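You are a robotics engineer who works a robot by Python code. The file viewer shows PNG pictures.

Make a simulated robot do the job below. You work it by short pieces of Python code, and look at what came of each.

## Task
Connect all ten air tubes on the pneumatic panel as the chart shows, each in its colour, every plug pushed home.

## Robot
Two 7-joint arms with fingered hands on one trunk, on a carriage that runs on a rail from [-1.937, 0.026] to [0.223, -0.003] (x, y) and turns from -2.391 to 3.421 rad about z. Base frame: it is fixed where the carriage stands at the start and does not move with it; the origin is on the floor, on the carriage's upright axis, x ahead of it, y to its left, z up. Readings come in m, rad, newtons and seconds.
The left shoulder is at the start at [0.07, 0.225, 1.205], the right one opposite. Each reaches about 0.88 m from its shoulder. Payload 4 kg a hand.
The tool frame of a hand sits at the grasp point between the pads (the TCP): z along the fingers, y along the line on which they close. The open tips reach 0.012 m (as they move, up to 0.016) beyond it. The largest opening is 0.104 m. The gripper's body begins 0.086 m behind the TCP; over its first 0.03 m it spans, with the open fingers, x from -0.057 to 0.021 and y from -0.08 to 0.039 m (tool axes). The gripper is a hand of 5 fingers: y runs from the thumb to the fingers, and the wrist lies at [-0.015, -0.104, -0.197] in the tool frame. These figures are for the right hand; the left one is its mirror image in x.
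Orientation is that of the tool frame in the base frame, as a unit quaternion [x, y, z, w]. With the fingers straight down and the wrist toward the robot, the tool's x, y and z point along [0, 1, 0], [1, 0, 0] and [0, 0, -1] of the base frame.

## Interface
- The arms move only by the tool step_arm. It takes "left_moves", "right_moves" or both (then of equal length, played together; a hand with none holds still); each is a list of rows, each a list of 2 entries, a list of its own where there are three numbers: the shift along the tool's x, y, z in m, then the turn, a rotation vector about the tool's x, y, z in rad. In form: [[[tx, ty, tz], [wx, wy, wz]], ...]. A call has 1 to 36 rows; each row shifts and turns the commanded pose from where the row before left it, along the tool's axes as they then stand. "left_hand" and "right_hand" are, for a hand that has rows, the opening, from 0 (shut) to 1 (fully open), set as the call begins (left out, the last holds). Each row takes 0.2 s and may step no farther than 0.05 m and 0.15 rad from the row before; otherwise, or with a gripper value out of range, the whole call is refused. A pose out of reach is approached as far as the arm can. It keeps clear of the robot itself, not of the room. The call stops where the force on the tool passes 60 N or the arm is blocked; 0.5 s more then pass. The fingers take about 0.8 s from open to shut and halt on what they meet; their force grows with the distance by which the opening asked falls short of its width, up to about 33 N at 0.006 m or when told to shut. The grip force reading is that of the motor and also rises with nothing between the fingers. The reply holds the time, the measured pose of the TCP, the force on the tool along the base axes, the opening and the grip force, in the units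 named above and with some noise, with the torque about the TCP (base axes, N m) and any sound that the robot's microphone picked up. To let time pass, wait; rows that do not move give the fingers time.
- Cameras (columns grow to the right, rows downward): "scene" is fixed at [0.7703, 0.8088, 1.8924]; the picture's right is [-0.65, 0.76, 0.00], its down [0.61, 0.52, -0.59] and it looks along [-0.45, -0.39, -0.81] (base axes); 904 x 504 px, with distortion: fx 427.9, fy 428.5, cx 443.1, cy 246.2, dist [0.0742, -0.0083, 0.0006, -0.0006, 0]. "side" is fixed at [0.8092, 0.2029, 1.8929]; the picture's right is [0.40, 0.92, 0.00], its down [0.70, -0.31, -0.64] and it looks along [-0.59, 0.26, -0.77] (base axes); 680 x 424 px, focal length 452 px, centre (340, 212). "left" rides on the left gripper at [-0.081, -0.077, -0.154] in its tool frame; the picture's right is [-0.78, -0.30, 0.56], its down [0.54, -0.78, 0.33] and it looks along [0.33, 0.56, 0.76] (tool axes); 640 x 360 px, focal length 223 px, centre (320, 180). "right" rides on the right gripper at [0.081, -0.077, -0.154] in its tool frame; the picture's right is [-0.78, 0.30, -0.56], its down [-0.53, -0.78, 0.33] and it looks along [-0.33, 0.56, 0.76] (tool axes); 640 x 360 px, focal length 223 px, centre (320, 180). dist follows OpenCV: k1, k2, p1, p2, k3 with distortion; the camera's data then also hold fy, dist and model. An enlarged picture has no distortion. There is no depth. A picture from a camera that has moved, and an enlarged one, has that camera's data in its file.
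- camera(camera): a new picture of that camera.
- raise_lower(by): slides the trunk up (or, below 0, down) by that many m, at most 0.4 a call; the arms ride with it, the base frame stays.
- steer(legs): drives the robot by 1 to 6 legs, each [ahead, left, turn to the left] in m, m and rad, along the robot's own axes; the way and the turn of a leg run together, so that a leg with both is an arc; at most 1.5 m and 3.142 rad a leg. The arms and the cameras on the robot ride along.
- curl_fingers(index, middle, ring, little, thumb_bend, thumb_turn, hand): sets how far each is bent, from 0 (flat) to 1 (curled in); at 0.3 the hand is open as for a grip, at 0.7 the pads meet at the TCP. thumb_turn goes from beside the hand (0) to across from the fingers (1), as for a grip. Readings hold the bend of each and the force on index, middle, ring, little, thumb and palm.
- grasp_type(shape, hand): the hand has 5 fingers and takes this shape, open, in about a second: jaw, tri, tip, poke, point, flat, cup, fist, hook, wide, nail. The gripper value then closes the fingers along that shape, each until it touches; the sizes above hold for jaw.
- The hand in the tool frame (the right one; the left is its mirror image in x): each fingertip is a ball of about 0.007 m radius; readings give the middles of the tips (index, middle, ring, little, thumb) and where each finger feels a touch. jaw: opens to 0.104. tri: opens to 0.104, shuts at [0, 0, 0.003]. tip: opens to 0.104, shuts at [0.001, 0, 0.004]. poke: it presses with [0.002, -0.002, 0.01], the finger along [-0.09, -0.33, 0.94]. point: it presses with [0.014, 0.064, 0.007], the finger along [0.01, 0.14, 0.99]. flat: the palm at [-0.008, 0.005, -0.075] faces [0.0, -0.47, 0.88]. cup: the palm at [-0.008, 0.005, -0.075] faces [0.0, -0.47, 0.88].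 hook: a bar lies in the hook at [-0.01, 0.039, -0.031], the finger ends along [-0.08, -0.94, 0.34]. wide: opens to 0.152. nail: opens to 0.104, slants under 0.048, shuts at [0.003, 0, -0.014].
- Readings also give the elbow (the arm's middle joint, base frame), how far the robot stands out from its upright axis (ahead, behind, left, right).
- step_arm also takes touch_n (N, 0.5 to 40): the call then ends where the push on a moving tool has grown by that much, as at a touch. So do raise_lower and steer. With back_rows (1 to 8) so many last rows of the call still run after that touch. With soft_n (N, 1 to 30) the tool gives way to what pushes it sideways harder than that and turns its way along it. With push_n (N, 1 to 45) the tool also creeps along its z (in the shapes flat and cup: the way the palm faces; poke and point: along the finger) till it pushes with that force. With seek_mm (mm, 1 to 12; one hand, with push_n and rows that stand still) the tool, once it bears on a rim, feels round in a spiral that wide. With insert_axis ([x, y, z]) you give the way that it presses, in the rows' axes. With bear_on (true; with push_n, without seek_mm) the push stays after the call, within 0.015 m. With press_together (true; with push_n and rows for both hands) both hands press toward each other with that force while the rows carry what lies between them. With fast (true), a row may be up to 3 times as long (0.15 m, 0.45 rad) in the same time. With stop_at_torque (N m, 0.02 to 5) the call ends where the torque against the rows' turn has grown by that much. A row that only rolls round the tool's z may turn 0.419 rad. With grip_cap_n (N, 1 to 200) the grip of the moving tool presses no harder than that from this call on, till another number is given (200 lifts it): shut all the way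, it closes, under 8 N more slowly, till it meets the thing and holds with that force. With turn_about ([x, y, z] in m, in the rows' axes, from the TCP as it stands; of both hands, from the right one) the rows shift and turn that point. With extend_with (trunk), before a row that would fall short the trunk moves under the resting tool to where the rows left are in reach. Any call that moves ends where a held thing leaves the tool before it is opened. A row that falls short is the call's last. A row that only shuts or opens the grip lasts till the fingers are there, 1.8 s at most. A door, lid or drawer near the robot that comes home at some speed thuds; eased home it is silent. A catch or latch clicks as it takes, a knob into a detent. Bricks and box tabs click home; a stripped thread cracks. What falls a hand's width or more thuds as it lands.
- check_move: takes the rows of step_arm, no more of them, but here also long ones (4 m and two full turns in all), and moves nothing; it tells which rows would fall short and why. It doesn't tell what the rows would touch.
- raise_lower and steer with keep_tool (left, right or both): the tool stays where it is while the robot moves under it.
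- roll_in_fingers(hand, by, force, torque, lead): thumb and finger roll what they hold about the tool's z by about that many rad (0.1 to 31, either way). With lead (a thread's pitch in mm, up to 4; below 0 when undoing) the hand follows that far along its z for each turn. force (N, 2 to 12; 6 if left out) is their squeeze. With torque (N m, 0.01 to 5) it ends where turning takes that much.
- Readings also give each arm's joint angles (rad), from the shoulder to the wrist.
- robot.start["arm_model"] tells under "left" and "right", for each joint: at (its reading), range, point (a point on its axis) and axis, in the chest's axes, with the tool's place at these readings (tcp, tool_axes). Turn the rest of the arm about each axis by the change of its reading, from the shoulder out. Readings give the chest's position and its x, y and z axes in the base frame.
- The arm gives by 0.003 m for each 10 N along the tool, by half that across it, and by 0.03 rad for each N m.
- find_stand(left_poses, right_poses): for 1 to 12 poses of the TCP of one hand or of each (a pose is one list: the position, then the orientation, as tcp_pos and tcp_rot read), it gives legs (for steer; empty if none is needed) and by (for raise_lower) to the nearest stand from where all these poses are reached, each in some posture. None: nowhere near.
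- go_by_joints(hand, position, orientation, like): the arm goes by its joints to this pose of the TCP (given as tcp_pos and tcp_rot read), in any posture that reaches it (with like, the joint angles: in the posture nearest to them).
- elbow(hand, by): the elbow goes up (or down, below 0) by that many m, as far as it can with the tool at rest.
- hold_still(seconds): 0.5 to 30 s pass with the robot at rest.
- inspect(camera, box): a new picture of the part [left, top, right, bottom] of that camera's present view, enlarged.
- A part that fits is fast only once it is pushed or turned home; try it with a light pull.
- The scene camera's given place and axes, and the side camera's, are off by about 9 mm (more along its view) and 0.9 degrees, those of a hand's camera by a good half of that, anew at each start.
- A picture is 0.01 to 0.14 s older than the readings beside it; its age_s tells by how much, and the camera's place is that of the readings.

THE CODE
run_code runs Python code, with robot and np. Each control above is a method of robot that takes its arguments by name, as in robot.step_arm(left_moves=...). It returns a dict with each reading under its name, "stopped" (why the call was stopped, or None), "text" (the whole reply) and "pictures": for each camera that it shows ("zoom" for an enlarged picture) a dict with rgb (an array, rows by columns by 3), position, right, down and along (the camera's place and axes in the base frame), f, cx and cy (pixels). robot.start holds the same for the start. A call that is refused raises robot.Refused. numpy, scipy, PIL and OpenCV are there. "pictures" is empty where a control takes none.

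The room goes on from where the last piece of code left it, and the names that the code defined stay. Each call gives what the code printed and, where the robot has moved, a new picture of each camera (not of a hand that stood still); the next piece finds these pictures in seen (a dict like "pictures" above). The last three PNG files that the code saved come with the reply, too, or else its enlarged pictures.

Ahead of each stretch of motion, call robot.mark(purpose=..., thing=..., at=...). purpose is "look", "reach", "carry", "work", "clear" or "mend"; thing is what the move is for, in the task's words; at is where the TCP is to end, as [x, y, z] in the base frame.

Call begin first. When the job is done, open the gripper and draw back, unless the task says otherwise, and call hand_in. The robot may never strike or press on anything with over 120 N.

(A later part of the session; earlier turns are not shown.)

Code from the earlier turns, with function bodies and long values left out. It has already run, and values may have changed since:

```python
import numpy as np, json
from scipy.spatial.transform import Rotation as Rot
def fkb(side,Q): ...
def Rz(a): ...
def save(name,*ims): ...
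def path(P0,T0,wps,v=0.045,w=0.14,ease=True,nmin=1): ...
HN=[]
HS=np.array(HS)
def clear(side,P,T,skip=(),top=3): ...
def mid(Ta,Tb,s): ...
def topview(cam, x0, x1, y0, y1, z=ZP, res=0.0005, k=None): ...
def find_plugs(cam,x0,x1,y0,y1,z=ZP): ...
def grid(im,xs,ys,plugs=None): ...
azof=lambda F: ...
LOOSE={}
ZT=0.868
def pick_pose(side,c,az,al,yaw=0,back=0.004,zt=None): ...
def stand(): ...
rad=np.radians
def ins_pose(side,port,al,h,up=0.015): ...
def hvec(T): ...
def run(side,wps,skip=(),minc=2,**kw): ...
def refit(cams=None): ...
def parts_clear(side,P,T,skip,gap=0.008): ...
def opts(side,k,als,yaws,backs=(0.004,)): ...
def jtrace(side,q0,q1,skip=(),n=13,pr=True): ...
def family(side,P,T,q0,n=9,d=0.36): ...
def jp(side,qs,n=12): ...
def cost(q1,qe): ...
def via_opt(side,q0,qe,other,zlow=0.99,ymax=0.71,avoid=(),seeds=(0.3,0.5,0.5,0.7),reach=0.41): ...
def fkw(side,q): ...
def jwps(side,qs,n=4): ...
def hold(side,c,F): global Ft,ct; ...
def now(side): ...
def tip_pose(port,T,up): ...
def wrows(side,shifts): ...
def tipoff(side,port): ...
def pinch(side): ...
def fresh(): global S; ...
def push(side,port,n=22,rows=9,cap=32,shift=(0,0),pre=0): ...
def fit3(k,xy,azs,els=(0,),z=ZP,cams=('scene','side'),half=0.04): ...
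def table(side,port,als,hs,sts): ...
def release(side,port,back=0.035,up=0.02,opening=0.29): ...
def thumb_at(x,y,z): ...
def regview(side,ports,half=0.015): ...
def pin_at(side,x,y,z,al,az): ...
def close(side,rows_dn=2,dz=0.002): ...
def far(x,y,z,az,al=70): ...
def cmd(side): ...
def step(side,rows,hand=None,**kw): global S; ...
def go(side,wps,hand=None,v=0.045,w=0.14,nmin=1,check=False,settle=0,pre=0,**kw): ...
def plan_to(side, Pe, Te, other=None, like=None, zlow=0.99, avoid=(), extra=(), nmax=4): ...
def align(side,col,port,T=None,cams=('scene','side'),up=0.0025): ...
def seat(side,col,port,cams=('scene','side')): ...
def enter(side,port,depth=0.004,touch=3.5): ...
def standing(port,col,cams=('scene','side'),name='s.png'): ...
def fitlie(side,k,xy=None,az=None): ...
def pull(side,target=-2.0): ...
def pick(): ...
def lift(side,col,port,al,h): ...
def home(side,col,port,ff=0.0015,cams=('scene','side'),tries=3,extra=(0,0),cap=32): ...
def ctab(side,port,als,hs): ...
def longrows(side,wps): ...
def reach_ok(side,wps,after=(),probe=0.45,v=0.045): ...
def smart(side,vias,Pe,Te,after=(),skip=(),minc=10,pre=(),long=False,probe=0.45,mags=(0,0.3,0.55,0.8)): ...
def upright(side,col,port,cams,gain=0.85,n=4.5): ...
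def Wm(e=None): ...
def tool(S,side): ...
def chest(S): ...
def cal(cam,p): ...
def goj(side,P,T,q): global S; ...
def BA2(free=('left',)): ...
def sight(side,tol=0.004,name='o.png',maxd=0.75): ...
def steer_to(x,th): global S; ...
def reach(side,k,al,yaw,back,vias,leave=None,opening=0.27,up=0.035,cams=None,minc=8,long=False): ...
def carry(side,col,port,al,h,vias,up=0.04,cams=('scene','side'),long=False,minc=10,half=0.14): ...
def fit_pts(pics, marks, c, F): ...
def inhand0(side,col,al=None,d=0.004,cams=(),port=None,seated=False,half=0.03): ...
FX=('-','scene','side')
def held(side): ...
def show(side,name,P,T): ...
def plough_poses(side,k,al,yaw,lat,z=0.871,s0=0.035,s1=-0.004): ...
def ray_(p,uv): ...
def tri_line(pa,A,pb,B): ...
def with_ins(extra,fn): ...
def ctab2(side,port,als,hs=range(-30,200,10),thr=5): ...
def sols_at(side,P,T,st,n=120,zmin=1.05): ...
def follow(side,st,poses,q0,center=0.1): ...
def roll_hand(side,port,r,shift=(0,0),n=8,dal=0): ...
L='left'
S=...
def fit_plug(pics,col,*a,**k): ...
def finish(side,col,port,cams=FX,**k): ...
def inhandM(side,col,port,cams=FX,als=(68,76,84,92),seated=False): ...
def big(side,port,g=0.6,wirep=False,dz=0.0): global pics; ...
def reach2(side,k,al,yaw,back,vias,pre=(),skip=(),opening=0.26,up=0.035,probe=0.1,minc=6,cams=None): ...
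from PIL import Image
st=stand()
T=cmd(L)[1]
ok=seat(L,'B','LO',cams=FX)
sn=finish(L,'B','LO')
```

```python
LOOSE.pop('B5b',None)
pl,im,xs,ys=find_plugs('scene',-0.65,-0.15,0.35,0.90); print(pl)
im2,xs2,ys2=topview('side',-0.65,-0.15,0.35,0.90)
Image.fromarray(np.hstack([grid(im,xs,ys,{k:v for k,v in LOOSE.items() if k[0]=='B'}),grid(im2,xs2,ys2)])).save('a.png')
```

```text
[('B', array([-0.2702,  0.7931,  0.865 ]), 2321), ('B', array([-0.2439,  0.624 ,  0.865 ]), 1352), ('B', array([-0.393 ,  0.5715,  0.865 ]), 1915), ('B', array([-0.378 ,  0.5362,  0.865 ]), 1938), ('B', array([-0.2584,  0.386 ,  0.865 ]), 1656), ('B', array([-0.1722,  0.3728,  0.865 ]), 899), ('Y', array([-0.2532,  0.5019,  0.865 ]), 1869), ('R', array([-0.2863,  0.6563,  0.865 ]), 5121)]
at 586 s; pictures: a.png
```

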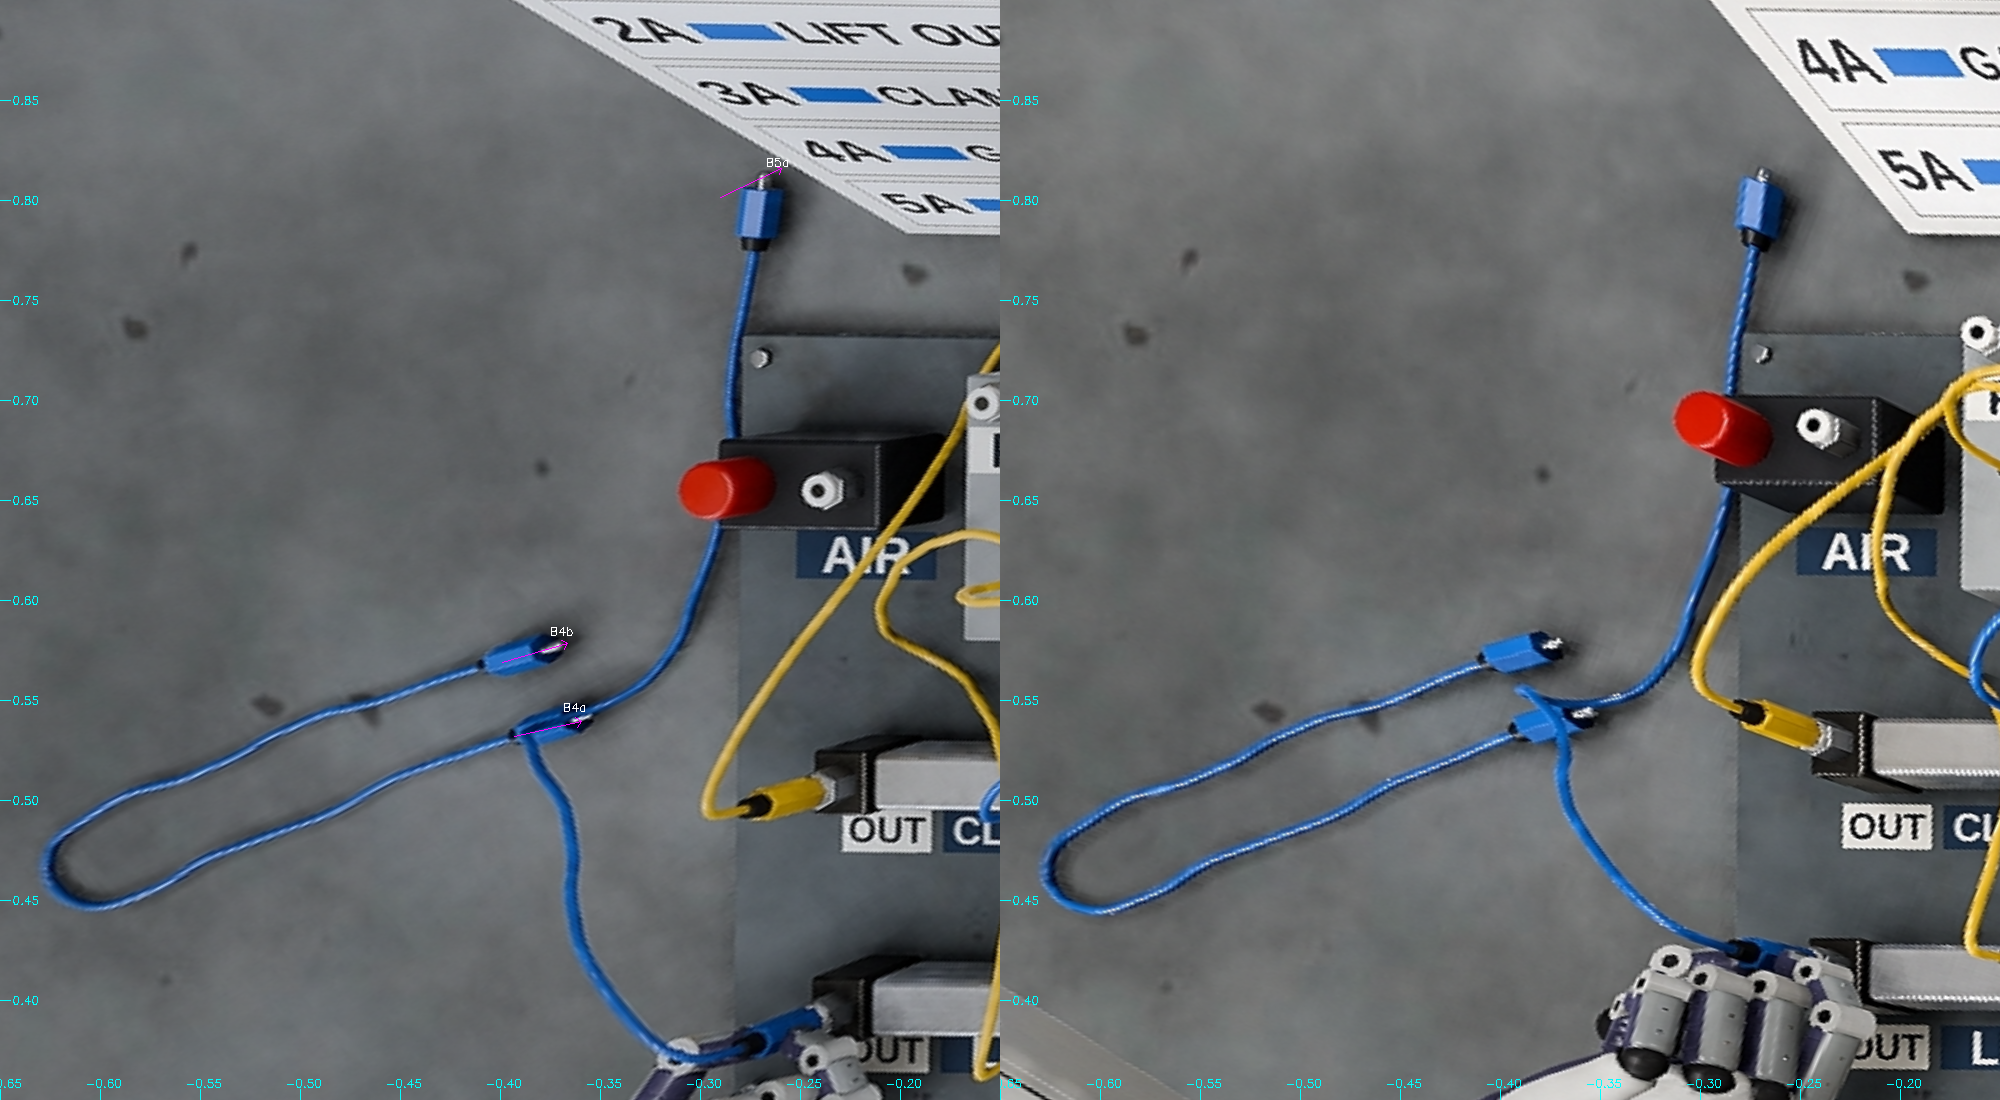

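```python
ims=fit3('B5a',(-0.271,0.795),(75,85,95)); save('p.png',*ims)
c,F=LOOSE['B5a']
for al in (50,54,58,62,68):
    print(al,[(y,clear(L,*pick_pose(L,c,rad(azof(F)),rad(al),rad(y),0.004,zt=ZT+0.001),top=4)) for y in (0,)])
ctab(L,'A2',(62,66,70,74,78),range(0,40,4))
```

```text
B5a [-0.2663  0.7937  0.8686] az 79 el 3 {'n': 146, 'good': 111, 'cres': None}
50 [(0, [(-12, 'wrist', 'BUTTON'), (-10, 'palm', 'BUTTON'), (-6, 'lit', 'table'), (-4, 'palm', 'air')])]
54 [(0, [(-6, 'palm', 'BUTTON'), (-4, 'wrist', 'BUTTON'), (-2, 'lit', 'table'), (-1, 'ring', 'table')])]
58 [(0, [(0, 'palm', 'BUTTON'), (1, 'ring', 'table'), (2, 'lit', 'table'), (2, 'thumb', 'table')])]
62 [(0, [(2, 'thumb', 'table'), (3, 'idx', 'table'), (3, 'ring', 'table'), (4, 'lit', 'plate')])]
68 [(0, [(2, 'thumb', 'table'), (3, 'idx', 'table'), (6, 'thumb', 'chart'), (7, 'ring', 'table')])]
left A2 62 0:-4w/cha 4:6w/cha 8:12 12:11 16:10 20:10 24:10 28:2c/BUT 32:-7c/BUT 36:-8c/BUT
left A2 66 0:-9w/cha 4:1w/cha 8:11 12:11 16:10 20:10 24:9 28:1c/air 32:-9c/BUT 36:-10c/BUT
left A2 70 0:-14w/cha 4:-4w/cha 8:7w/cha 12:11 16:10 20:10 24:7p/B1* 28:-5c/air 32:-15c/air 36:-16c/air
left A2 74 0:-19w/cha 4:-9w/cha 8:2w/cha 12:11 16:10 20:8 24:6p/B1* 28:-4c/air 32:-17c/air 36:-28c/air
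left A2 78 0:-24w/cha 4:-14w/cha 8:-3w/cha 12:8 16:0c/pla 20:-3c/pla 24:-3c/pla 28:-3c/pla 32:-16c/air 36:-28c/air
at 586 s; pictures: p.png
```

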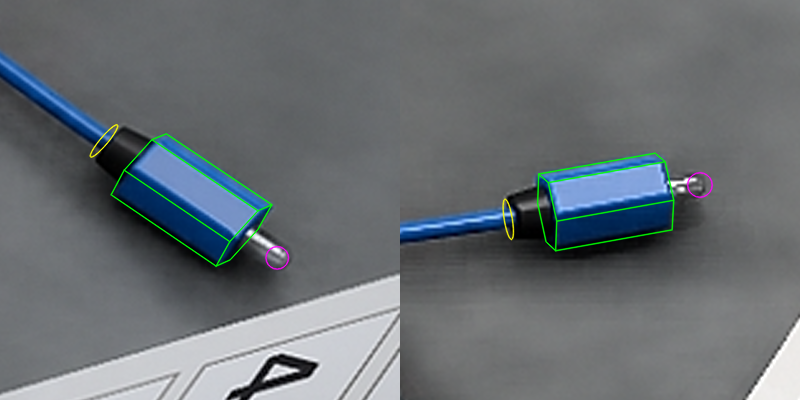

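```python
c,F=LOOSE['B5a']
for al in (62,66,70):
    for y in (0,-10,-20,-27):
        P_,T_=pick_pose(L,c,rad(azof(F)),rad(al),rad(y),0.004,zt=ZT+0.001)
        print(al,y,clear(L,P_,T_,skip=('table',),top=4),[ (o[2].round(2),o[0].round(1).tolist()) for o in sols_at(L,P_,T_,st)][:3])
print(HS[[i for i,n in enumerate(HN) if n in('thumb','idx')]].round(3))
```

```text
62 0 [(4, 'lit', 'plate'), (6, 'thumb', 'chart'), (7, 'palm', 'BUTTON'), (13, 'wrist', 'BUTTON')] [(np.float64(0.39), [1.0, 1.2, -1.7, 1.3, -2.5, 1.2, -0.2]), (np.float64(0.39), [0.7, -0.0, 1.3, 1.3, 2.1, 0.8, -1.8]), (np.float64(0.38), [0.7, -0.0, 1.3, 1.3, -1.1, -0.8, 1.3])]
62 -10 [(6, 'lit', 'plate'), (7, 'palm', 'BUTTON'), (10, 'wrist', 'BUTTON'), (10, 'thumb', 'chart')] [(np.float64(0.74), [-0.0, 0.7, 0.1, 1.4, -0.1, -1.3, 2.1]), (np.float64(0.45), [1.2, 0.0, 2.1, 1.4, -0.9, -0.3, 0.2]), (np.float64(0.38), [0.7, -0.0, 1.4, 1.4, -0.8, -0.8, 0.9])]
62 -20 [(8, 'wrist', 'BUTTON'), (11, 'lit', 'plate'), (16, 'thumb', 'chart'), (16, 'palm', 'BUTTON')] [(np.float64(0.89), [-0.1, 0.9, 0.0, 1.4, 0.1, -1.1, 2.1]), (np.float64(0.39), [0.9, -0.0, 1.7, 1.4, -0.6, -0.6, 0.3]), (np.float64(0.18), [0.8, 1.3, -1.5, 1.4, -2.7, 0.9, -0.4])]
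62 -27 [(10, 'wrist', 'BUTTON'), (16, 'lit', 'plate'), (20, 'thumb', 'chart'), (23, 'thumb', 'plate')] [(np.float64(0.99), [-0.2, 0.8, 0.2, 1.4, 0.1, -1.0, 1.9]), (np.float64(0.41), [0.7, 0.0, 1.5, 1.4, -0.4, -0.8, 0.3]), (np.float64(0.11), [0.7, 1.4, -1.4, 1.4, -2.7, 0.8, -0.4])]
66 0 [(6, 'lit', 'plate'), (6, 'thumb', 'chart'), (15, 'palm', 'BUTTON'), (20, 'ring', 'plate')] [(np.float64(0.57), [0.1, 0.9, -0.1, 1.3, 0.1, -1.4, 2.3]), (np.float64(0.46), [1.0, 1.2, -1.7, 1.3, -2.4, 1.2, -0.3]), (np.float64(0.41), [0.7, 0.0, 1.3, 1.3, -1.1, -0.9, 1.3])]
66 -10 [(8, 'lit', 'plate'), (10, 'thumb', 'chart'), (13, 'palm', 'BUTTON'), (17, 'wrist', 'BUTTON')] [(np.float64(0.71), [0.0, 1.0, -0.2, 1.4, 0.2, -1.3, 2.3]), (np.float64(0.4), [0.7, -0.0, 1.3, 1.4, -0.9, -0.8, 1.0]), (np.float64(0.36), [0.9, 1.3, -1.6, 1.4, -2.5, 1.1, -0.4])]
66 -20 [(12, 'lit', 'plate'), (15, 'wrist', 'BUTTON'), (15, 'thumb', 'chart'), (20, 'palm', 'BUTTON')] [(np.float64(0.85), [-0.1, 1.0, -0.1, 1.4, 0.2, -1.2, 2.1]), (np.float64(0.4), [1.0, 0.0, 1.7, 1.4, -0.8, -0.6, 0.3]), (np.float64(0.27), [0.8, 1.3, -1.5, 1.4, -2.6, 1.0, -0.5])]
66 -27 [(15, 'wrist', 'BUTTON'), (17, 'lit', 'plate'), (20, 'thumb', 'chart'), (25, 'thumb', 'plate')] [(np.float64(0.96), [-0.1, 1.0, -0.1, 1.4, 0.2, -1.1, 2.0]), (np.float64(0.41), [0.7, 0.0, 1.5, 1.4, -0.5, -0.8, 0.3]), (np.float64(0.21), [0.7, 1.4, -1.4, 1.4, -2.7, 0.9, -0.5])]
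70 0 [(6, 'thumb', 'chart'), (8, 'lit', 'plate'), (22, 'ring', 'plate'), (22, 'palm', 'BUTTON')] [(np.float64(0.56), [0.2, 1.0, -0.4, 1.3, 0.3, -1.4, 2.4]), (np.float64(0.53), [1.0, 1.2, -1.7, 1.3, -2.3, 1.2, -0.4]), (np.float64(0.49), [1.3, 0.1, 2.1, 1.3, 1.3, 0.4, -1.9])]
70 -10 [(10, 'thumb', 'chart'), (10, 'lit', 'plate'), (20, 'palm', 'BUTTON'), (23, 'ring', 'plate')] [(np.float64(0.7), [0.2, 1.1, -0.4, 1.3, 0.4, -1.3, 2.3]), (np.float64(0.44), [0.9, 1.3, -1.6, 1.3, -2.4, 1.1, -0.5]), (np.float64(0.42), [0.7, 0.0, 1.3, 1.3, -1.0, -0.9, 1.0])]
70 -20 [(14, 'lit', 'plate'), (15, 'thumb', 'chart'), (22, 'wrist', 'BUTTON'), (24, 'palm', 'BUTTON')] [(np.float64(0.83), [0.0, 1.1, -0.3, 1.4, 0.4, -1.2, 2.2]), (np.float64(0.46), [1.2, 0.1, 2.0, 1.4, -0.9, -0.5, 0.1]), (np.float64(0.35), [0.8, 1.3, -1.5, 1.4, -2.5, 1.0, -0.6])]
70 -27 [(19, 'lit', 'plate'), (19, 'thumb', 'chart'), (21, 'wrist', 'BUTTON'), (27, 'thumb', 'plate')] [(np.float64(0.92), [-0.1, 1.1, -0.2, 1.4, 0.3, -1.1, 2.0]), (np.float64(0.42), [0.8, 0.0, 1.5, 1.4, -0.7, -0.8, 0.4]), (np.float64(0.32), [1.4, 0.2, 2.2, 1.4, 2.5, 0.4, 2.6])]
[[ 0.003  0.014 -0.014  0.008]
 [ 0.003  0.024 -0.015  0.008]
 [ 0.003  0.034 -0.016  0.008]
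 [ 0.003  0.034 -0.016  0.009]
 [ 0.004  0.041 -0.026  0.009]
 [ 0.004  0.048 -0.036  0.009]
 [ 0.004  0.048 -0.036  0.009]
 [ 0.005  0.042 -0.05   0.009]
 [ 0.007  0.036 -0.064  0.009]
 [ 0.008  0.03  -0.078  0.009]
 [ 0.003 -0.014 -0.015  0.009]
 [ 0.002 -0.026 -0.018  0.009]
 [ 0.002 -0.038 -0.022  0.009]
 [ 0.002 -0.038 -0.022  0.01 ]
 [ 0.002 -0.04  -0.036  0.01 ]
 [ 0.003 -0.042 -0.05   0.01 ]
 [ 0.003 -0.042 -0.055  0.017]
 [ 0.003 -0.039 -0.07   0.017]
 [ 0.003 -0.035 -0.085  0.017]]
at 586 s; pictures: none, as the robot has not moved
```

```python
def rotpath(T0,Te,vias,Pe,way,m,ang):
    rv=Rot.from_matrix(T0.T@Te).as_rotvec(); a=np.linalg.norm(rv); r=rv if way==0 else rv*(a-2*np.pi)/a
    return [(np.array(p,float),T0@Rot.from_rotvec(r*s).as_matrix()@Rot.from_rotvec(np.array([np.cos(ang),np.sin(ang),0])*m*np.sin(np.pi*s)).as_matrix()) for p,s in vias]+[(Pe,Te)],np.linalg.norm(r)
def poses(P,T,w,**k):
    out=[]
    for sh,rw in path(P,T,w,**k): P=P+T@sh; T=T@Rot.from_rotvec(rw).as_matrix(); out.append((P,T))
    return out
def search(side,P0,T0,q0,vias,Pe,Te,skip=(),pre=(),post=(),mags=(0,0.35,0.7),ways=(0,1),st_=None,top=6):
    res=[]; Ts=pre[-1][1] if pre else T0
    for way in ways:
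        for m in mags:
            for ang in (np.arange(6)*np.pi/3 if m else [0]):
                w,a=rotpath(Ts,Te,vias,Pe,way,m,ang)
                if a>4.6: continue
                w=list(pre)+w; ps=poses(P0,T0,w); cl=min(clear(side,p,t,skip,1)[0][0] for p,t in ps)
                o=follow(side,st_ or stand(),ps+list(post),q0); Q=np.array([q0]+[x[0] for x in o])
                res.append(dict(way=way,m=m,ang=round(np.degrees(ang)),turn=round(a,2),cl=cl,mg=round(min(x[2] for x in o),2),err=round(max(x[3] for x in o),4),dq=round(np.abs(np.diff(Q,axis=0)).max(),2),q=Q[-1],w=w))
    res.sort(key=lambda r:(r['err']>0.003,r['dq']>0.9,-min(r['mg'],0.3)+0.05*r['turn']+0.05*r['m']+0.1*r['dq']))
    for r in res[:top]: print({k:(v.round(2).tolist() if k=='q' else v) for k,v in r.items() if k!='w'})
    return res
P,T=tool(S,L); q0=np.array(S['left_joint angles']); c,F=LOOSE['B5a']
Pp,Tp=pick_pose(L,c,rad(azof(F)),rad(66),rad(-25),0.004,zt=ZT+0.001)
pre=[(P-hvec(T)*0.03+[0,0,0.02],T),(P-hvec(T)*0.045+[0,0,0.07],T)]
vias=[([-0.25,0.42,1.08],0.15),([-0.31,0.58,1.10],0.55),([-0.30,0.74,1.02],0.9)]
r1=search(L,P,T,q0,vias,Pp+[0,0,0.04],Tp,skip=('LO*',),pre=pre,post=[(Pp,Tp)],top=8)
```

```text
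{'way': 1, 'm': 0.7, 'ang': 120, 'turn': np.float64(3.46), 'cl': 32, 'mg': np.float64(0.09), 'err': np.float64(0.0), 'dq': np.float64(0.52), 'q': [0.45, 1.34, -1.11, 1.41, -2.67, 0.93, -0.61]}
{'way': 1, 'm': 0.35, 'ang': 120, 'turn': np.float64(3.46), 'cl': 32, 'mg': np.float64(0.06), 'err': np.float64(0.0), 'dq': np.float64(0.52), 'q': [0.48, 1.34, -1.14, 1.41, -2.66, 0.93, -0.6]}
{'way': 1, 'm': 0.7, 'ang': 60, 'turn': np.float64(3.46), 'cl': 32, 'mg': np.float64(0.07), 'err': np.float64(0.0), 'dq': np.float64(0.52), 'q': [0.48, 1.34, -1.15, 1.41, -2.66, 0.93, -0.6]}
{'way': 1, 'm': 0.7, 'ang': 180, 'turn': np.float64(3.46), 'cl': 32, 'mg': np.float64(0.05), 'err': np.float64(0.0), 'dq': np.float64(0.52), 'q': [0.46, 1.34, -1.11, 1.41, -2.67, 0.93, -0.61]}
{'way': 1, 'm': 0.35, 'ang': 60, 'turn': np.float64(3.46), 'cl': 32, 'mg': np.float64(0.03), 'err': np.float64(0.0), 'dq': np.float64(0.52), 'q': [0.49, 1.34, -1.15, 1.41, -2.66, 0.93, -0.6]}
{'way': 1, 'm': 0.35, 'ang': 180, 'turn': np.float64(3.46), 'cl': 32, 'mg': np.float64(0.03), 'err': np.float64(0.003), 'dq': np.float64(0.52), 'q': [0.48, 1.34, -1.14, 1.41, -2.66, 0.93, -0.6]}
{'way': 0, 'm': 0.35, 'ang': 0, 'turn': np.float64(2.82), 'cl': 32, 'mg': np.float64(0.03), 'err': np.float64(0.2282), 'dq': np.float64(0.52), 'q': [-1.12, 2.54, -0.56, 1.52, 2.83, 0.44, 1.46]}
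{'way': 0, 'm': 0.35, 'ang': 300, 'turn': np.float64(2.82), 'cl': 32, 'mg': np.float64(0.03), 'err': np.float64(0.2282), 'dq': np.float64(0.52), 'q': [-1.12, 2.54, -0.56, 1.52, 2.83, 0.44, 1.46]}
at 586 s; pictures: none, as the robot has not moved
```

```python
Pe,Te=ins_pose(L,'A2',70,15,0.04)
for o in sols_at(L,Pe,Te,st): print('A2',o[0].round(2),o[1].round(2),round(o[2],2))
for o in sols_at(L,Pp,Tp,st): print('pick',o[0].round(2),o[1].round(2),round(o[2],2))
v2=[([-0.29,0.76,0.99],0.1),([-0.24,0.68,1.15],0.45),([-0.06,0.64,1.20],0.85),(Pe+[-0.005,0.018,0.10],1.0)]
for q in (r1[0]['q'],[-0.1,1.0,-0.1,1.4,0.2,-1.1,2.0]):
    print(np.round(q,2)); r2=search(L,Pp+[0,0,0.024],Tp,np.array(q),v2,Pe,Te,skip=('A2',),top=4)
```

```text
A2 [ 0.8   1.09 -1.24  0.87 -0.23  1.36 -0.25] [-0.33  0.51  1.19] 0.65
A2 [ 0.54  0.99 -0.63  0.87 -0.63  1.44 -0.08] [-0.33  0.48  1.15] 0.57
A2 [ 1.35  1.03 -2.34  0.87 -2.7  -1.39  2.6 ] [-0.28  0.54  1.25] 0.16
pick [-0.11  1.   -0.08  1.41  0.24 -1.08  2.07] [-0.41  0.41  1.12] 0.93
pick [ 0.75  0.    1.49  1.41 -0.59 -0.77  0.4 ] [-0.06  0.39  1.06] 0.4
pick [ 0.74  1.36 -1.47  1.41 -2.64  0.9  -0.53] [-0.4   0.48  1.24] 0.22
pick [1.31 0.16 2.19 1.41 2.65 0.42 2.58] [-0.04  0.48  1.21] 0.21
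[ 0.45  1.34 -1.11  1.41 -2.67  0.93 -0.61]
{'way': 0, 'm': 0.35, 'ang': 0, 'turn': np.float64(2.68), 'cl': 14, 'mg': np.float64(0.35), 'err': np.float64(0.0), 'dq': np.float64(0.28), 'q': [0.66, 1.06, -0.95, 0.87, -0.41, 1.39, -0.17]}
{'way': 0, 'm': 0.7, 'ang': 0, 'turn': np.float64(2.68), 'cl': 14, 'mg': np.float64(0.36), 'err': np.float64(0.0), 'dq': np.float64(0.25), 'q': [0.69, 1.06, -1.01, 0.87, -0.37, 1.38, -0.18]}
{'way': 0, 'm': 0, 'ang': 0, 'turn': np.float64(2.68), 'cl': 14, 'mg': np.float64(0.03), 'err': np.float64(0.2835), 'dq': np.float64(0.29), 'q': [-1.12, 2.26, 0.04, 1.07, 0.93, 1.51, -0.81]}
{'way': 0, 'm': 0.35, 'ang': 240, 'turn': np.float64(2.68), 'cl': 14, 'mg': np.float64(0.03), 'err': np.float64(0.2835), 'dq': np.float64(0.29), 'q': [-1.12, 2.26, 0.04, 1.07, 0.93, 1.51, -0.81]}
[-0.1  1.  -0.1  1.4  0.2 -1.1  2. ]
{'way': 1, 'm': 0.35, 'ang': 120, 'turn': np.float64(3.61), 'cl': 14, 'mg': np.float64(0.31), 'err': np.float64(0.0), 'dq': np.float64(0.36), 'q': [0.63, 1.04, -0.87, 0.87, -0.46, 1.4, -0.15]}
{'way': 1, 'm': 0.35, 'ang': 180, 'turn': np.float64(3.61), 'cl': 14, 'mg': np.float64(0.42), 'err': np.float64(0.0), 'dq': np.float64(0.38), 'q': [0.64, 1.05, -0.9, 0.87, -0.44, 1.39, -0.15]}
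{'way': 1, 'm': 0.35, 'ang': 240, 'turn': np.float64(3.61), 'cl': 14, 'mg': np.float64(0.31), 'err': np.float64(0.0), 'dq': np.float64(0.39), 'q': [0.64, 1.05, -0.9, 0.87, -0.45, 1.39, -0.15]}
{'way': 1, 'm': 0.7, 'ang': 180, 'turn': np.float64(3.61), 'cl': 14, 'mg': np.float64(0.41), 'err': np.float64(0.0), 'dq': np.float64(0.32), 'q': [0.66, 1.05, -0.93, 0.87, -0.42, 1.39, -0.16]}
at 586 s; pictures: none, as the robot has not moved
```

```python
def chk(side,w):
    rows=longrows(side,w); return robot.check_move(**{side+'_moves':rows[:36]})['text'].split('\n')[0][:260],len(rows)
def sub(P,T,w,n=2):
    ps=poses(P,T,w); return ps[n-1::n]+([ps[-1]] if len(ps)%n else [])
for yaw in (-25,-20):
    Pp,Tp=pick_pose(L,c,rad(azof(F)),rad(66),rad(yaw),0.004,zt=ZT+0.001)
    for m,ang in ((0,0),(0.35,120),(0.7,120),(0.7,60),(0.7,180)):
        w1,_=rotpath(T,Tp,vias,Pp+[0,0,0.04],1,m,rad(ang)); w1=pre+w1
        w2,_=rotpath(Tp,Te,v2,Pe,0,0.35,0)
        print(yaw,m,ang,chk(L,sub(P,T,w1)+[(Pp-[0,0,0.003],Tp),(Pp+[0,0,0.024],Tp)]))
        print('      ',chk(L,sub(P,T,w1,3)+[(Pp-[0,0,0.003],Tp),(Pp+[0,0,0.024],Tp)]+sub(Pp+[0,0,0.024],Tp,w2,3)))
```

```text
-25 0 0 ('left hand would fall short: row 16, 17, 18 (row 16: joint 1, 7 at its end (1 is at the shoulder); short by 0.004 m and 0.0 rad; another posture of the arm reaches the last pose; with extend_with the robot looks for a place from which the rows are in reach)', 18)
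       ('left hand would fall short: row 11, 12, 13, 22, 23 (row 11: joint 1, 7 at its end (1 is at the shoulder); short by 0.004 m and 0.0 rad; another posture of the arm reaches the last pose; with extend_with the robot looks for a place from which the rows are in re', 23)
-25 0.35 120 ('left hand would fall short: row 17, 18 (row 17: joint 1 at its end (1 is at the shoulder); short by 0.044 m and 0.0 rad; another posture of the arm reaches the last pose; with extend_with the robot looks for a place from which the rows are in reach)', 18)
       ('left hand would fall short: row 9 (row 9: joint 2 at its end (1 is at the shoulder); short by 0.017 m and 0.105 rad; another posture of the arm reaches the last pose; with extend_with the robot looks for a place from which the rows are in reach)', 23)
-25 0.7 120 ('left hand would fall short: row 18, 19 (row 18: joint 1 at its end (1 is at the shoulder); short by 0.045 m and 0.0 rad; another posture of the arm reaches the last pose; with extend_with the robot looks for a place from which the rows are in reach)', 19)
       ('left hand would fall short: row 12, 13, 22, 23 (row 12: joint 1 at its end (1 is at the shoulder); short by 0.046 m and 0.0 rad; another posture of the arm reaches the last pose; with extend_with the robot looks for a place from which the rows are in reach)', 23)
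-25 0.7 60 ('left hand would fall short: row 17, 18, 19 (row 17: joint 1, 7 at its end (1 is at the shoulder); short by 0.005 m and 0.017 rad; another posture of the arm reaches the last pose; with extend_with the robot looks for a place from which the rows are in reach)', 19)
       ('left hand would fall short: row 11, 12, 13, 22, 23 (row 11: joint 1, 7 at its end (1 is at the shoulder); short by 0.005 m and 0.017 rad; another posture of the arm reaches the last pose; with extend_with the robot looks for a place from which the rows are in ', 23)
-25 0.7 180 ('left hand would fall short: row 18, 19 (row 18: joint 1 at its end (1 is at the shoulder); short by 0.045 m and 0.0 rad; another posture of the arm reaches the last pose; with extend_with the robot looks for a place from which the rows are in reach)', 19)
       ('left hand would fall short: row 12, 13, 22, 23 (row 12: joint 1 at its end (1 is at the shoulder); short by 0.046 m and 0.0 rad; another posture of the arm reaches the last pose; with extend_with the robot looks for a place from which the rows are in reach)', 23)
-20 0 0 ('left hand would fall short: row 15, 16, 17 (row 15: joint 1, 7 at its end (1 is at the shoulder); short by 0.007 m and 0.017 rad; another posture of the arm reaches the last pose; with extend_with the robot looks for a place from which the rows are in reach)', 17)
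       ('left hand would fall short: row 10, 11, 12, 21, 22 (row 10: joint 1, 7 at its end (1 is at the shoulder); short by 0.008 m and 0.017 rad; another posture of the arm reaches the last pose; with extend_with the robot looks for a place from which the rows are in ', 22)
-20 0.35 120 ('left hand would fall short: row 16, 17, 18 (row 16: joint 1 at its end (1 is at the shoulder); short by 0.006 m and 0.017 rad; another posture of the arm reaches the last pose; with extend_with the robot looks for a place from which the rows are in reach)', 18)
       ('left hand would fall short: row 11, 12, 13, 22, 23 (row 11: joint 1 at its end (1 is at the shoulder); short by 0.005 m and 0.017 rad; another posture of the arm reaches the last pose; with extend_with the robot looks for a place from which the rows are in rea', 23)
-20 0.7 120 ('left hand would fall short: row 16, 17, 18 (row 16: joint 1 at its end (1 is at the shoulder); short by 0.006 m and 0.017 rad; another posture of the arm reaches the last pose; with extend_with the robot looks for a place from which the rows are in reach)', 18)
       ('left hand would fall short: row 11, 12, 13, 22, 23 (row 11: joint 1 at its end (1 is at the shoulder); short by 0.006 m and 0.017 rad; another posture of the arm reaches the last pose; with extend_with the robot looks for a place from which the rows are in rea', 23)
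-20 0.7 60 ('left hand would fall short: row 16, 17, 18 (row 16: joint 1, 7 at its end (1 is at the shoulder); short by 0.008 m and 0.017 rad; another posture of the arm reaches the last pose; with extend_with the robot looks for a place from which the rows are in reach)', 18)
       ('left hand would fall short: row 11, 12, 13, 22, 23 (row 11: joint 1, 7 at its end (1 is at the shoulder); short by 0.008 m and 0.017 rad; another posture of the arm reaches the last pose; with extend_with the robot looks for a place from which the rows are in ', 23)
-20 0.7 180 ('left hand would fall short: row 16, 17, 18 (row 16: joint 1 at its end (1 is at the shoulder); short by 0.006 m and 0.017 rad; another posture of the arm reaches the last pose; with extend_with the robot looks for a place from which the rows are in reach)', 18)
       ('left hand would fall short: row 11, 12, 13, 22, 23 (row 11: joint 1 at its end (1 is at the shoulder); short by 0.007 m and 0.017 rad; another posture of the arm reaches the last pose; with extend_with the robot looks for a place from which the rows are in rea', 23)
at 586 s; pictures: scene, side
```

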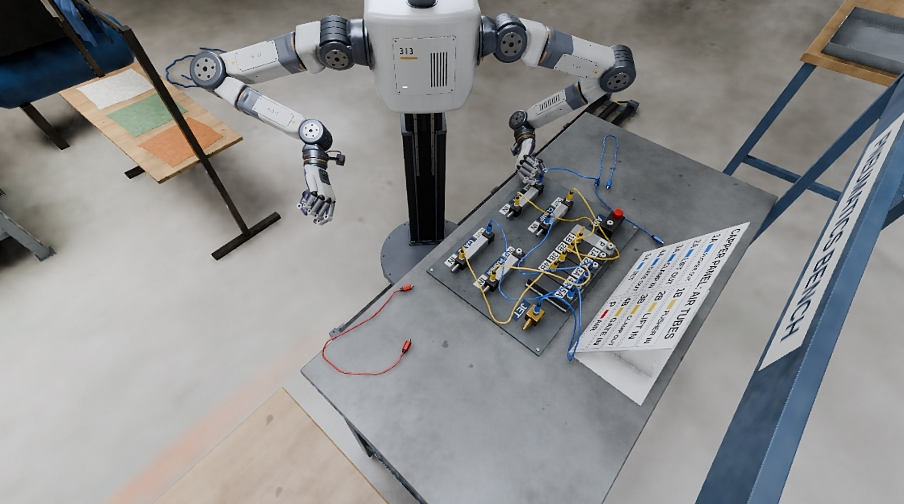

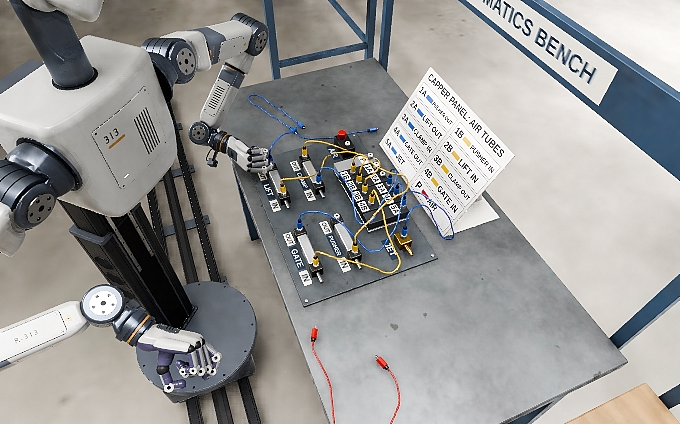

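```python
def fkw(side,Q,st_=None):
    st_=st_ or stand(); C=np.array([st_[0],0,st_[2]]); Rc=Rz(st_[1]); p,R,pts,_=fkb(side,np.atleast_2d(Q)); return p@Rc.T+C,Rc@R,pts@Rc.T+C
Pp,Tp=pick_pose(L,c,rad(azof(F)),rad(66),rad(-25),0.004,zt=ZT+0.001)
oa=follow(L,st,pre+[(np.array([-0.215,0.37,1.06]),T)],q0); qa=oa[-1][0]; print(qa.round(2))
cands={}
for nm,qb0 in (('normal',[-0.11,1.,-0.08,1.41,0.24,-1.08,2.07]),('normalhi',[0.5,1.35,-1.2,1.41,0.5,-0.9,2.6]),('flip',[0.74,1.36,-1.47,1.41,-2.64,0.9,-0.53])):
    qb=follow(L,st,[(Pp+[-0.015,-0.02,0.13],Tp)],np.array(qb0),center=0)[0][0]
    s=np.linspace(0,1,13); p,R,pts=fkw(L,qa+(qb-qa)*s[:,None])
    print(nm,qb.round(2)); print(p.round(2).tolist()); print([clear(L,a,b,('LO*',),1)[0][0] for a,b in zip(p,R)], 'turn',round(sum(Rot.from_matrix(R[i].T@R[i+1]).magnitude() for i in range(12)),2))
    w1=pre+list(zip(p,R))+[(Pp+[0,0,0.04],Tp)]; cands[nm]=w1
    print(chk(L,w1+[(Pp-[0,0,0.003],Tp)]))
    pos=np.array([np.interp(s,[0,0.3,0.7,1],[p[0][i],[-0.26,0.46,1.09][i],[-0.30,0.66,1.07][i],p[-1][i]]) for i in range(3)]).T
    w1=pre+list(zip(pos,R))+[(Pp+[0,0,0.04],Tp)]; cands[nm+'2']=w1; print(chk(L,w1+[(Pp-[0,0,0.003],Tp)]))
```

```text
[-0.42  1.57 -1.64  2.48  1.31  1.74 -2.43]
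normal [-0.56  1.24  0.38  1.74  0.5  -1.26  2.09]
[[-0.23, 0.37, 1.05], [-0.17, 0.35, 1.02], [-0.12, 0.33, 0.99], [-0.09, 0.32, 0.96], [-0.07, 0.31, 0.93], [-0.07, 0.33, 0.9], [-0.07, 0.37, 0.87], [-0.08, 0.43, 0.85], [-0.09, 0.5, 0.85], [-0.12, 0.58, 0.86], [-0.15, 0.65, 0.89], [-0.21, 0.72, 0.93], [-0.28, 0.77, 0.98]]
[141, 111, 91, 74, 46, 14, -22, -16, -20, -34, -5, 27, 84] turn 4.54
('every row is in reach', 17)
('left hand would fall short: row 15, 16, 17 (row 15: joint 2, 5 at its end (1 is at the shoulder); short by 0.019 m and 0.279 rad; another posture of the arm reaches the last pose; with extend_with the robot looks for a place from which the rows are in reach)', 17)
normalhi [ 0.59  1.65 -1.12  1.74  0.67 -1.04  2.45]
[[-0.23, 0.37, 1.05], [-0.18, 0.36, 1.02], [-0.15, 0.34, 0.98], [-0.13, 0.32, 0.95], [-0.13, 0.32, 0.92], [-0.14, 0.33, 0.89], [-0.15, 0.36, 0.86], [-0.16, 0.41, 0.85], [-0.18, 0.48, 0.84], [-0.19, 0.55, 0.85], [-0.21, 0.63, 0.88], [-0.24, 0.71, 0.92], [-0.28, 0.77, 0.98]]
[141, 110, 86, 68, 41, 14, -16, -24, -28, -21, -28, 8, 84] turn 4.6
('every row is in reach', 17)
('every row is in reach', 17)
flip [ 0.87  1.65 -1.38  1.74 -2.48  1.06 -0.71]
[[-0.23, 0.37, 1.05], [-0.17, 0.36, 1.09], [-0.14, 0.33, 1.13], [-0.14, 0.28, 1.15], [-0.16, 0.23, 1.15], [-0.19, 0.2, 1.11], [-0.22, 0.2, 1.05], [-0.25, 0.24, 0.98], [-0.28, 0.31, 0.91], [-0.29, 0.42, 0.87], [-0.29, 0.54, 0.87], [-0.29, 0.67, 0.91], [-0.28, 0.77, 0.98]]
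[141, 122, 112, 104, 91, 67, 29, 20, 3, -1, 5, 6, 84] turn 4.91
('every row is in reach', 17)
('left hand would fall short: row 6, 7, 8, 9, 10, 11, 12, 13 (row 6: joint 6 at its end (1 is at the shoulder); short by 0.017 m and 0.244 rad; another posture of the arm reaches the last pose; with extend_with the robot looks for a place from which the rows are', 17)
at 586 s; pictures: scene, side
```

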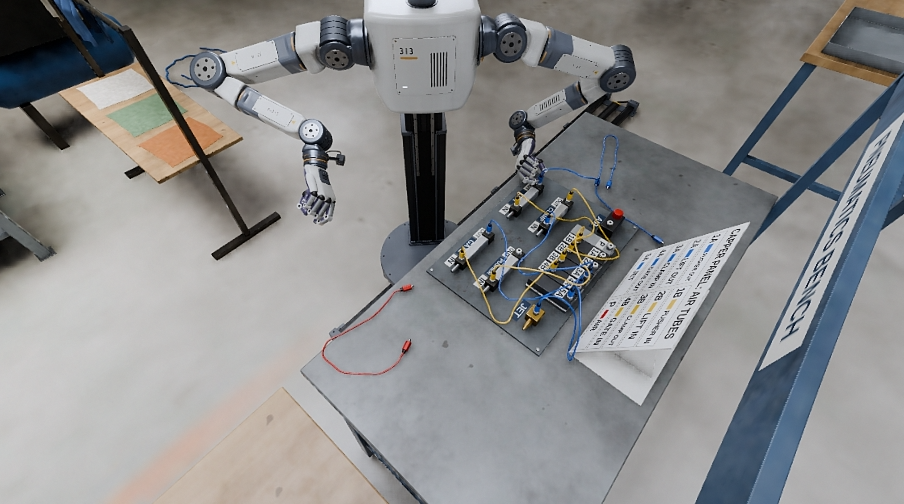

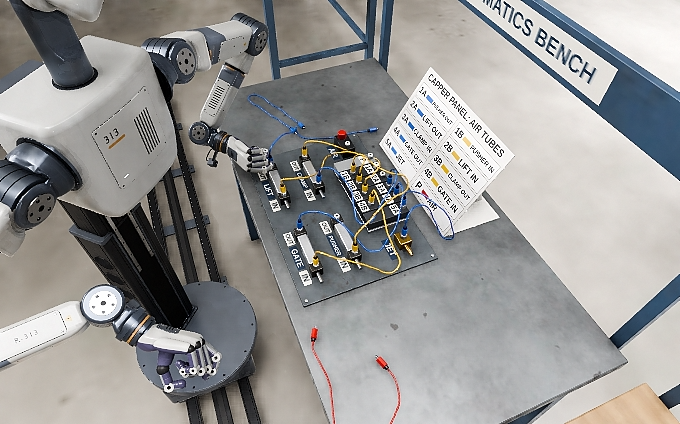

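```python
w=cands['normalhi2']; Rj=np.array([t for _,t in w[2:-1]]); s=np.linspace(0,1,13)
rv=Rot.from_matrix(T.T@Tp).as_rotvec(); a=np.linalg.norm(rv); r=rv*(a-2*np.pi)/a
Rg=np.array([T@Rot.from_rotvec(r*x).as_matrix() for x in s])
good={}
for lam in (0.3,0.5,0.75,1):
    R=[mid(g,j,lam) for g,j in zip(Rg,Rj)]
    for zi,(z1,z2) in enumerate(((1.09,1.07),(1.06,1.03))):
        pos=np.array([np.interp(s,[0,0.3,0.7,1],[[-0.215,0.37,1.02][i],[-0.25,0.46,z1][i],[-0.30,0.65,z2][i],(Pp+[-0.015,-0.02,0.11])[i]]) for i in range(3)]).T
        w1=pre+list(zip(pos,R))[1:]+[(Pp+[0,0,0.04],Tp)]
        ok,t=reach_ok(L,w1,after=[(Pp-[0,0,0.003],Tp)],probe=0.3); ps=poses(P,T,w1)
        print(lam,z1,len(ps),ok,t[:90],min(clear(L,p_,t_,('LO*',),1)[0] for p_,t_ in ps[3:]))
        if ok:
            good[lam,zi]=w1
            for way,m,ang in ((1,0.35,180),(1,0.7,180),(1,0,0),(0,0.35,0)):
                w2,_=rotpath(Tp,Te,v2,Pe,way,m,rad(ang))
                print('      ',way,m,ang,chk(L,w1+[(Pp-[0,0,0.003],Tp),(Pp+[0,0,0.024],Tp)]+sub(Pp+[0,0,0.024],Tp,w2,3))[0][:100])
```

```text
0.3 1.09 35 False left hand would fall short: row 15, 16, 17, 18 (row 15: joint 1, 7 at its end (1 is at the (32, 'thumb', 'chart')
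0.3 1.06 35 False left hand would fall short: row 15, 16, 17, 18 (row 15: joint 1, 7 at its end (1 is at the (32, 'thumb', 'chart')
0.5 1.09 44 False left hand would fall short: row 17 (row 17: joint 5 at its end (1 is at the shoulder); sho (32, 'thumb', 'chart')
0.5 1.06 44 False left hand would fall short: row 15, 16, 17, 18 (row 15: joint 1, 7 at its end (1 is at the (32, 'thumb', 'chart')
0.75 1.09 40 True every row is in reach (32, 'thumb', 'chart')
       1 0.35 180 left hand would fall short: row 28, 29 (row 28: joint 1 at its end (1 is at the shoulder); short by 
       1 0.7 180 left hand would fall short: row 28, 29 (row 28: joint 1 at its end (1 is at the shoulder); short by 
       1 0 0 left hand would fall short: row 28, 29 (row 28: joint 1 at its end (1 is at the shoulder); short by 
       0 0.35 0 left hand would fall short: row 24, 25, 26, 27 (row 24: joint 5, 7 at its end (1 is at the shoulder)
0.75 1.06 40 True every row is in reach (32, 'thumb', 'chart')
       1 0.35 180 left hand would fall short: row 28, 29 (row 28: joint 1 at its end (1 is at the shoulder); short by 
       1 0.7 180 left hand would fall short: row 28, 29 (row 28: joint 1 at its end (1 is at the shoulder); short by 
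       1 0 0 left hand would fall short: row 28, 29 (row 28: joint 1 at its end (1 is at the shoulder); short by 
       0 0.35 0 left hand would fall short: row 24, 25, 26, 27 (row 24: joint 5, 7 at its end (1 is at the shoulder)
1 1.09 38 True every row is in reach (32, 'thumb', 'chart')
       1 0.35 180 left hand would fall short: row 28, 29 (row 28: joint 1 at its end (1 is at the shoulder); short by 
       1 0.7 180 left hand would fall short: row 28, 29 (row 28: joint 1 at its end (1 is at the shoulder); short by 
       1 0 0 left hand would fall short: row 28, 29 (row 28: joint 1 at its end (1 is at the shoulder); short by 
       0 0.35 0 left hand would fall short: row 24, 25, 26, 27 (row 24: joint 5, 7 at its end (1 is at the shoulder)
1 1.06 38 True every row is in reach (32, 'thumb', 'chart')
       1 0.35 180 left hand would fall short: row 28, 29 (row 28: joint 1 at its end (1 is at the shoulder); short by 
       1 0.7 180 left hand would fall short: row 28, 29 (row 28: joint 1 at its end (1 is at the shoulder); short by 
       1 0 0 left hand would fall short: row 28, 29 (row 28: joint 1 at its end (1 is at the shoulder); short by 
       0 0.35 0 left hand would fall short: row 24, 25, 26, 27 (row 24: joint 5, 7 at its end (1 is at the shoulder)
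at 586 s; pictures: scene, side
```

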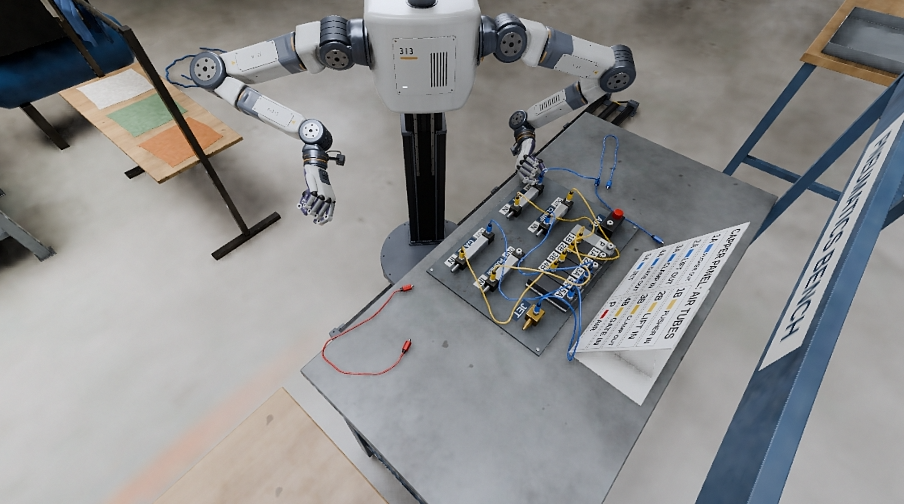

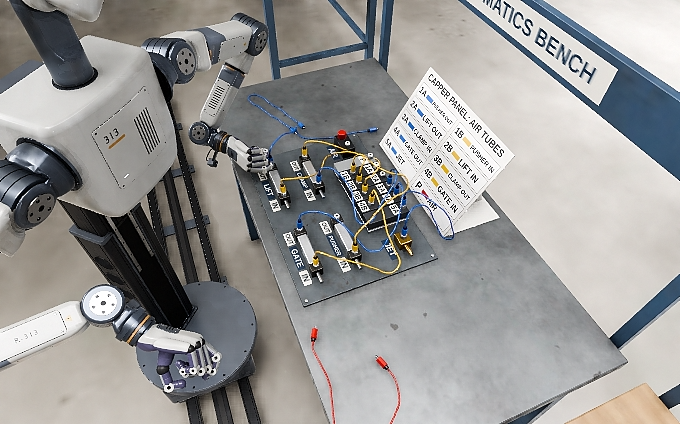

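```python
print(S['text'][:2500]); print([k for k in robot.start.keys()]); 
import re
print([l for l in robot.start['text'].split('\n') if 'trunk' in l.lower() or 'lift' in l.lower()][:5])
def PP(k,al,yaw): c,F=LOOSE[k]; return pick_pose(L,c,rad(azof(F)),rad(al),rad(yaw),0.004,zt=ZT)
tg={'B5a':PP('B5a',66,-25),'A2':ins_pose(L,'A2',70,15,0.012),'A1':ins_pose(L,'A1',70,15,0.012),'B4b':PP('B4b',62,-28),'PO80':ins_pose(L,'PO',72,80,0.012),'PO40':ins_pose(L,'PO',64,40,0.012)}
for z in (1.31,1.38,1.44):
    for k,(p_,t_) in tg.items(): print(z,k,[(round(o[2],2),o[0].round(1).tolist(),round(o[1][2],2)) for o in sols_at(L,p_,t_,(st[0],st[1],z))][:2])
```

```text
t: 586.4
left_tcp_pos: [-0.1977, 0.4169, 0.927]
left_tcp_rot: [0.585, 0.521, 0.466, -0.411]
left_wrist_force: [1.4, -1.7, -2.4]
left_mean force: [1.37, -1.86, -2.65]
left_wrist_torque: [0.0, 0.06, 0.0]
left_opening: 0.0043
left_finger_force: 32.0
left_shape: nail
left_bend: [0.74, 1.0, 1.0, 1.0, 0.5, 1.0]
left_finger forces: [33.2, 0.0, 0.0, 0.0, 31.9, 0.0]
left_fingertips: [[-0.0034, 0.0097, -0.012], [0.0089, -0.0015, -0.0592], [0.0242, -0.0034, -0.0664], [0.0382, -0.0044, -0.0714], [-0.0017, -0.0141, -0.0152]]
left_touch: [[-0.002, 0.0046, -0.0085], -, -, -, [-0.0016, -0.0081, -0.0102]]
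left_joint angles: [0.195, 1.326, -1.983, 2.168, 1.616, 1.658, -2.246]
left_elbow: [-0.431, 0.4458, 1.2113]
right_tcp_pos: [0.4418, 0.0705, 1.0326]
right_tcp_rot: [0.03, 0.9, 0.002, 0.435]
right_wrist_force: [0.2, 0.4, 0.2]
right_mean force: [-0.19, 0.41, 0.22]
right_wrist_torque: [0.0, 0.03, -0.02]
right_opening: 0.0296
right_finger_force: 0.0
right_shape: nail
right_bend: [0.7, 0.93, 0.95, 0.96, 0.5, 1.0]
right_finger forces: [0.0, 0.0, 0.0, 0.1, 0.0, 0.0]
right_fingertips: [[0.0019, 0.0224, -0.0141], [-0.0091, -0.0041, -0.0465], [-0.0253, -0.0069, -0.0551], [-0.0356, -0.0076, -0.0621], [0.0016, -0.0218, -0.0154]]
right_joint angles: [-0.239, 1.351, -0.367, 2.51, -0.141, -1.059, 0.372]
right_elbow: [0.3467, -0.3369, 1.2263]
left joints allow a turn about the tool's z of: [0.698, -4.538]
trunk travel left (down, up): [-0.805, 0.135]
robot x, y, heading: [-0.0987, -0.0025, 0.795]
stands out: [0.465, 1.516, 1.574, 0.629]
chest position: [-0.097, 0.0, 1.3089]
chest axes: [[0.7017, 0.7125, -0.0001], [-0.7125, 0.7017, 0.0002], [0.0002, 0.0, 1.0]]
['stopped', 'text', 't', 'left_tcp_pos', 'left_tcp_rot', 'left_wrist_force', 'left_wrist_torque', 'left_opening', 'left_finger_force', 'left_shape', 'left_bend', 'left_finger forces', 'left_fingertips', 'left_joint angles', 'left_elbow', 'right_tcp_pos', 'right_tcp_rot', 'right_wrist_force', 'right_wrist_torque', 'right_opening', 'right_finger_force', 'right_shape', 'right_bend', 'right_finger forces', 'right_fingertips', 'right_joint angles', 'right_elbow', 'trunk travel left (down, up)', 'robot x, y, heading', 'stands out', 'chest position', 'chest axes', 'pictures', 'arm_model']
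['trunk travel left (down, up): [-0.7, 0.24]']
1.31 B5a [(np.float64(0.93), [-0.1, 1.0, -0.1, 1.4, 0.2, -1.1, 2.1], np.float64(1.12)), (np.float64(0.4), [0.8, 0.0, 1.5, 1.4, -0.6, -0.8, 0.4], np.float64(1.06))]
1.31 A2 [(np.float64(0.6), [0.8, 1.0, -1.2, 0.8, -0.2, 1.4, -0.3], np.float64(1.18)), (np.float64(0.52), [0.5, 0.9, -0.6, 0.8, -0.7, 1.5, -0.1], np.float64(1.13))]
1.31 A1 [(np.float64(0.54), [0.8, 1.1, -1.3, 0.7, -0.2, 1.5, -0.3], np.float64(1.18)), (np.float64(0.53), [1.1, 1.1, -2.0, 0.7, 0.2, 1.5, -0.5], np.float64(1.22))]
1.31 B4b [(np.float64(0.87), [-0.0, 1.7, -1.6, 1.5, 1.4, 0.8, 1.0], np.float64(1.33)), (np.float64(0.81), [-0.2, 1.7, -1.5, 1.5, -1.7, -0.9, -2.2], np.float64(1.33))]
1.31 PO80 [(np.float64(0.48), [0.4, 1.0, -1.3, 2.0, -0.8, -1.0, 0.4], np.float64(1.12)), (np.float64(0.48), [-0.1, 0.7, -0.6, 2.0, -0.8, -0.7, 0.1], np.float64(1.05))]
1.31 PO40 [(np.float64(0.62), [0.8, 1.2, -1.6, 1.9, -1.9, -0.3, 1.7], np.float64(1.22)), (np.float64(0.62), [-0.2, 0.9, -0.3, 1.9, -1.4, 0.4, 0.8], np.float64(1.09))]
1.38 B5a [(np.float64(1.07), [-0.0, 0.7, 0.0, 1.2, 0.0, -0.9, 1.9], np.float64(1.13)), (np.float64(0.73), [0.2, 0.3, 0.7, 1.2, -0.3, -0.9, 1.3], np.float64(1.07))]
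1.38 A2 []
1.38 A1 []
1.38 B4b [(np.float64(0.95), [-0.2, 1.5, -1.4, 1.3, 1.4, 0.8, 1.0], np.float64(1.33)), (np.float64(0.83), [-0.2, 1.5, -1.4, 1.3, -1.8, -0.8, -2.2], np.float64(1.33))]
1.38 PO80 [(np.float64(0.71), [0.2, 0.8, -1.2, 1.8, -1.0, -0.9, 0.6], np.float64(1.15)), (np.float64(0.71), [-0.2, 0.5, -0.5, 1.8, -1.1, -0.5, 0.2], np.float64(1.09))]
1.38 PO40 [(np.float64(0.83), [0.7, 1.1, -1.7, 1.7, -2.0, -0.4, 1.7], np.float64(1.25)), (np.float64(0.83), [-0.2, 0.7, -0.3, 1.7, -1.3, 0.5, 0.4], np.float64(1.11))]
1.44 B5a [(np.float64(0.88), [0.1, 0.5, 0.3, 0.9, -0.2, -0.7, 1.7], np.float64(1.15)), (np.float64(0.6), [0.4, 0.2, 1.1, 0.9, -0.6, -0.6, 1.1], np.float64(1.14))]
1.44 A2 []
1.44 A1 []
1.44 B4b [(np.float64(0.95), [-0.2, 1.3, -1.3, 1.1, 1.3, 0.8, 1.1], np.float64(1.33)), (np.float64(0.91), [-0.2, 1.3, -1.4, 1.1, -1.8, -0.8, -2.1], np.float64(1.33))]
1.44 PO80 [(np.float64(0.93), [0.2, 0.7, -1.2, 1.6, -1.2, -0.9, 0.7], np.float64(1.18)), (np.float64(0.9), [-0.2, 0.5, -0.6, 1.6, -1.4, -0.5, 0.6], np.float64(1.14))]
1.44 PO40 [(np.float64(1.04), [-0.1, 0.7, -0.4, 1.5, -0.9, 0.5, 0.0], np.float64(1.17)), (np.float64(1.04), [0.1, 0.8, -0.8, 1.5, -0.2, 0.3, -0.4], np.float64(1.21))]
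at 586 s; pictures: none, as the robot has not moved
```

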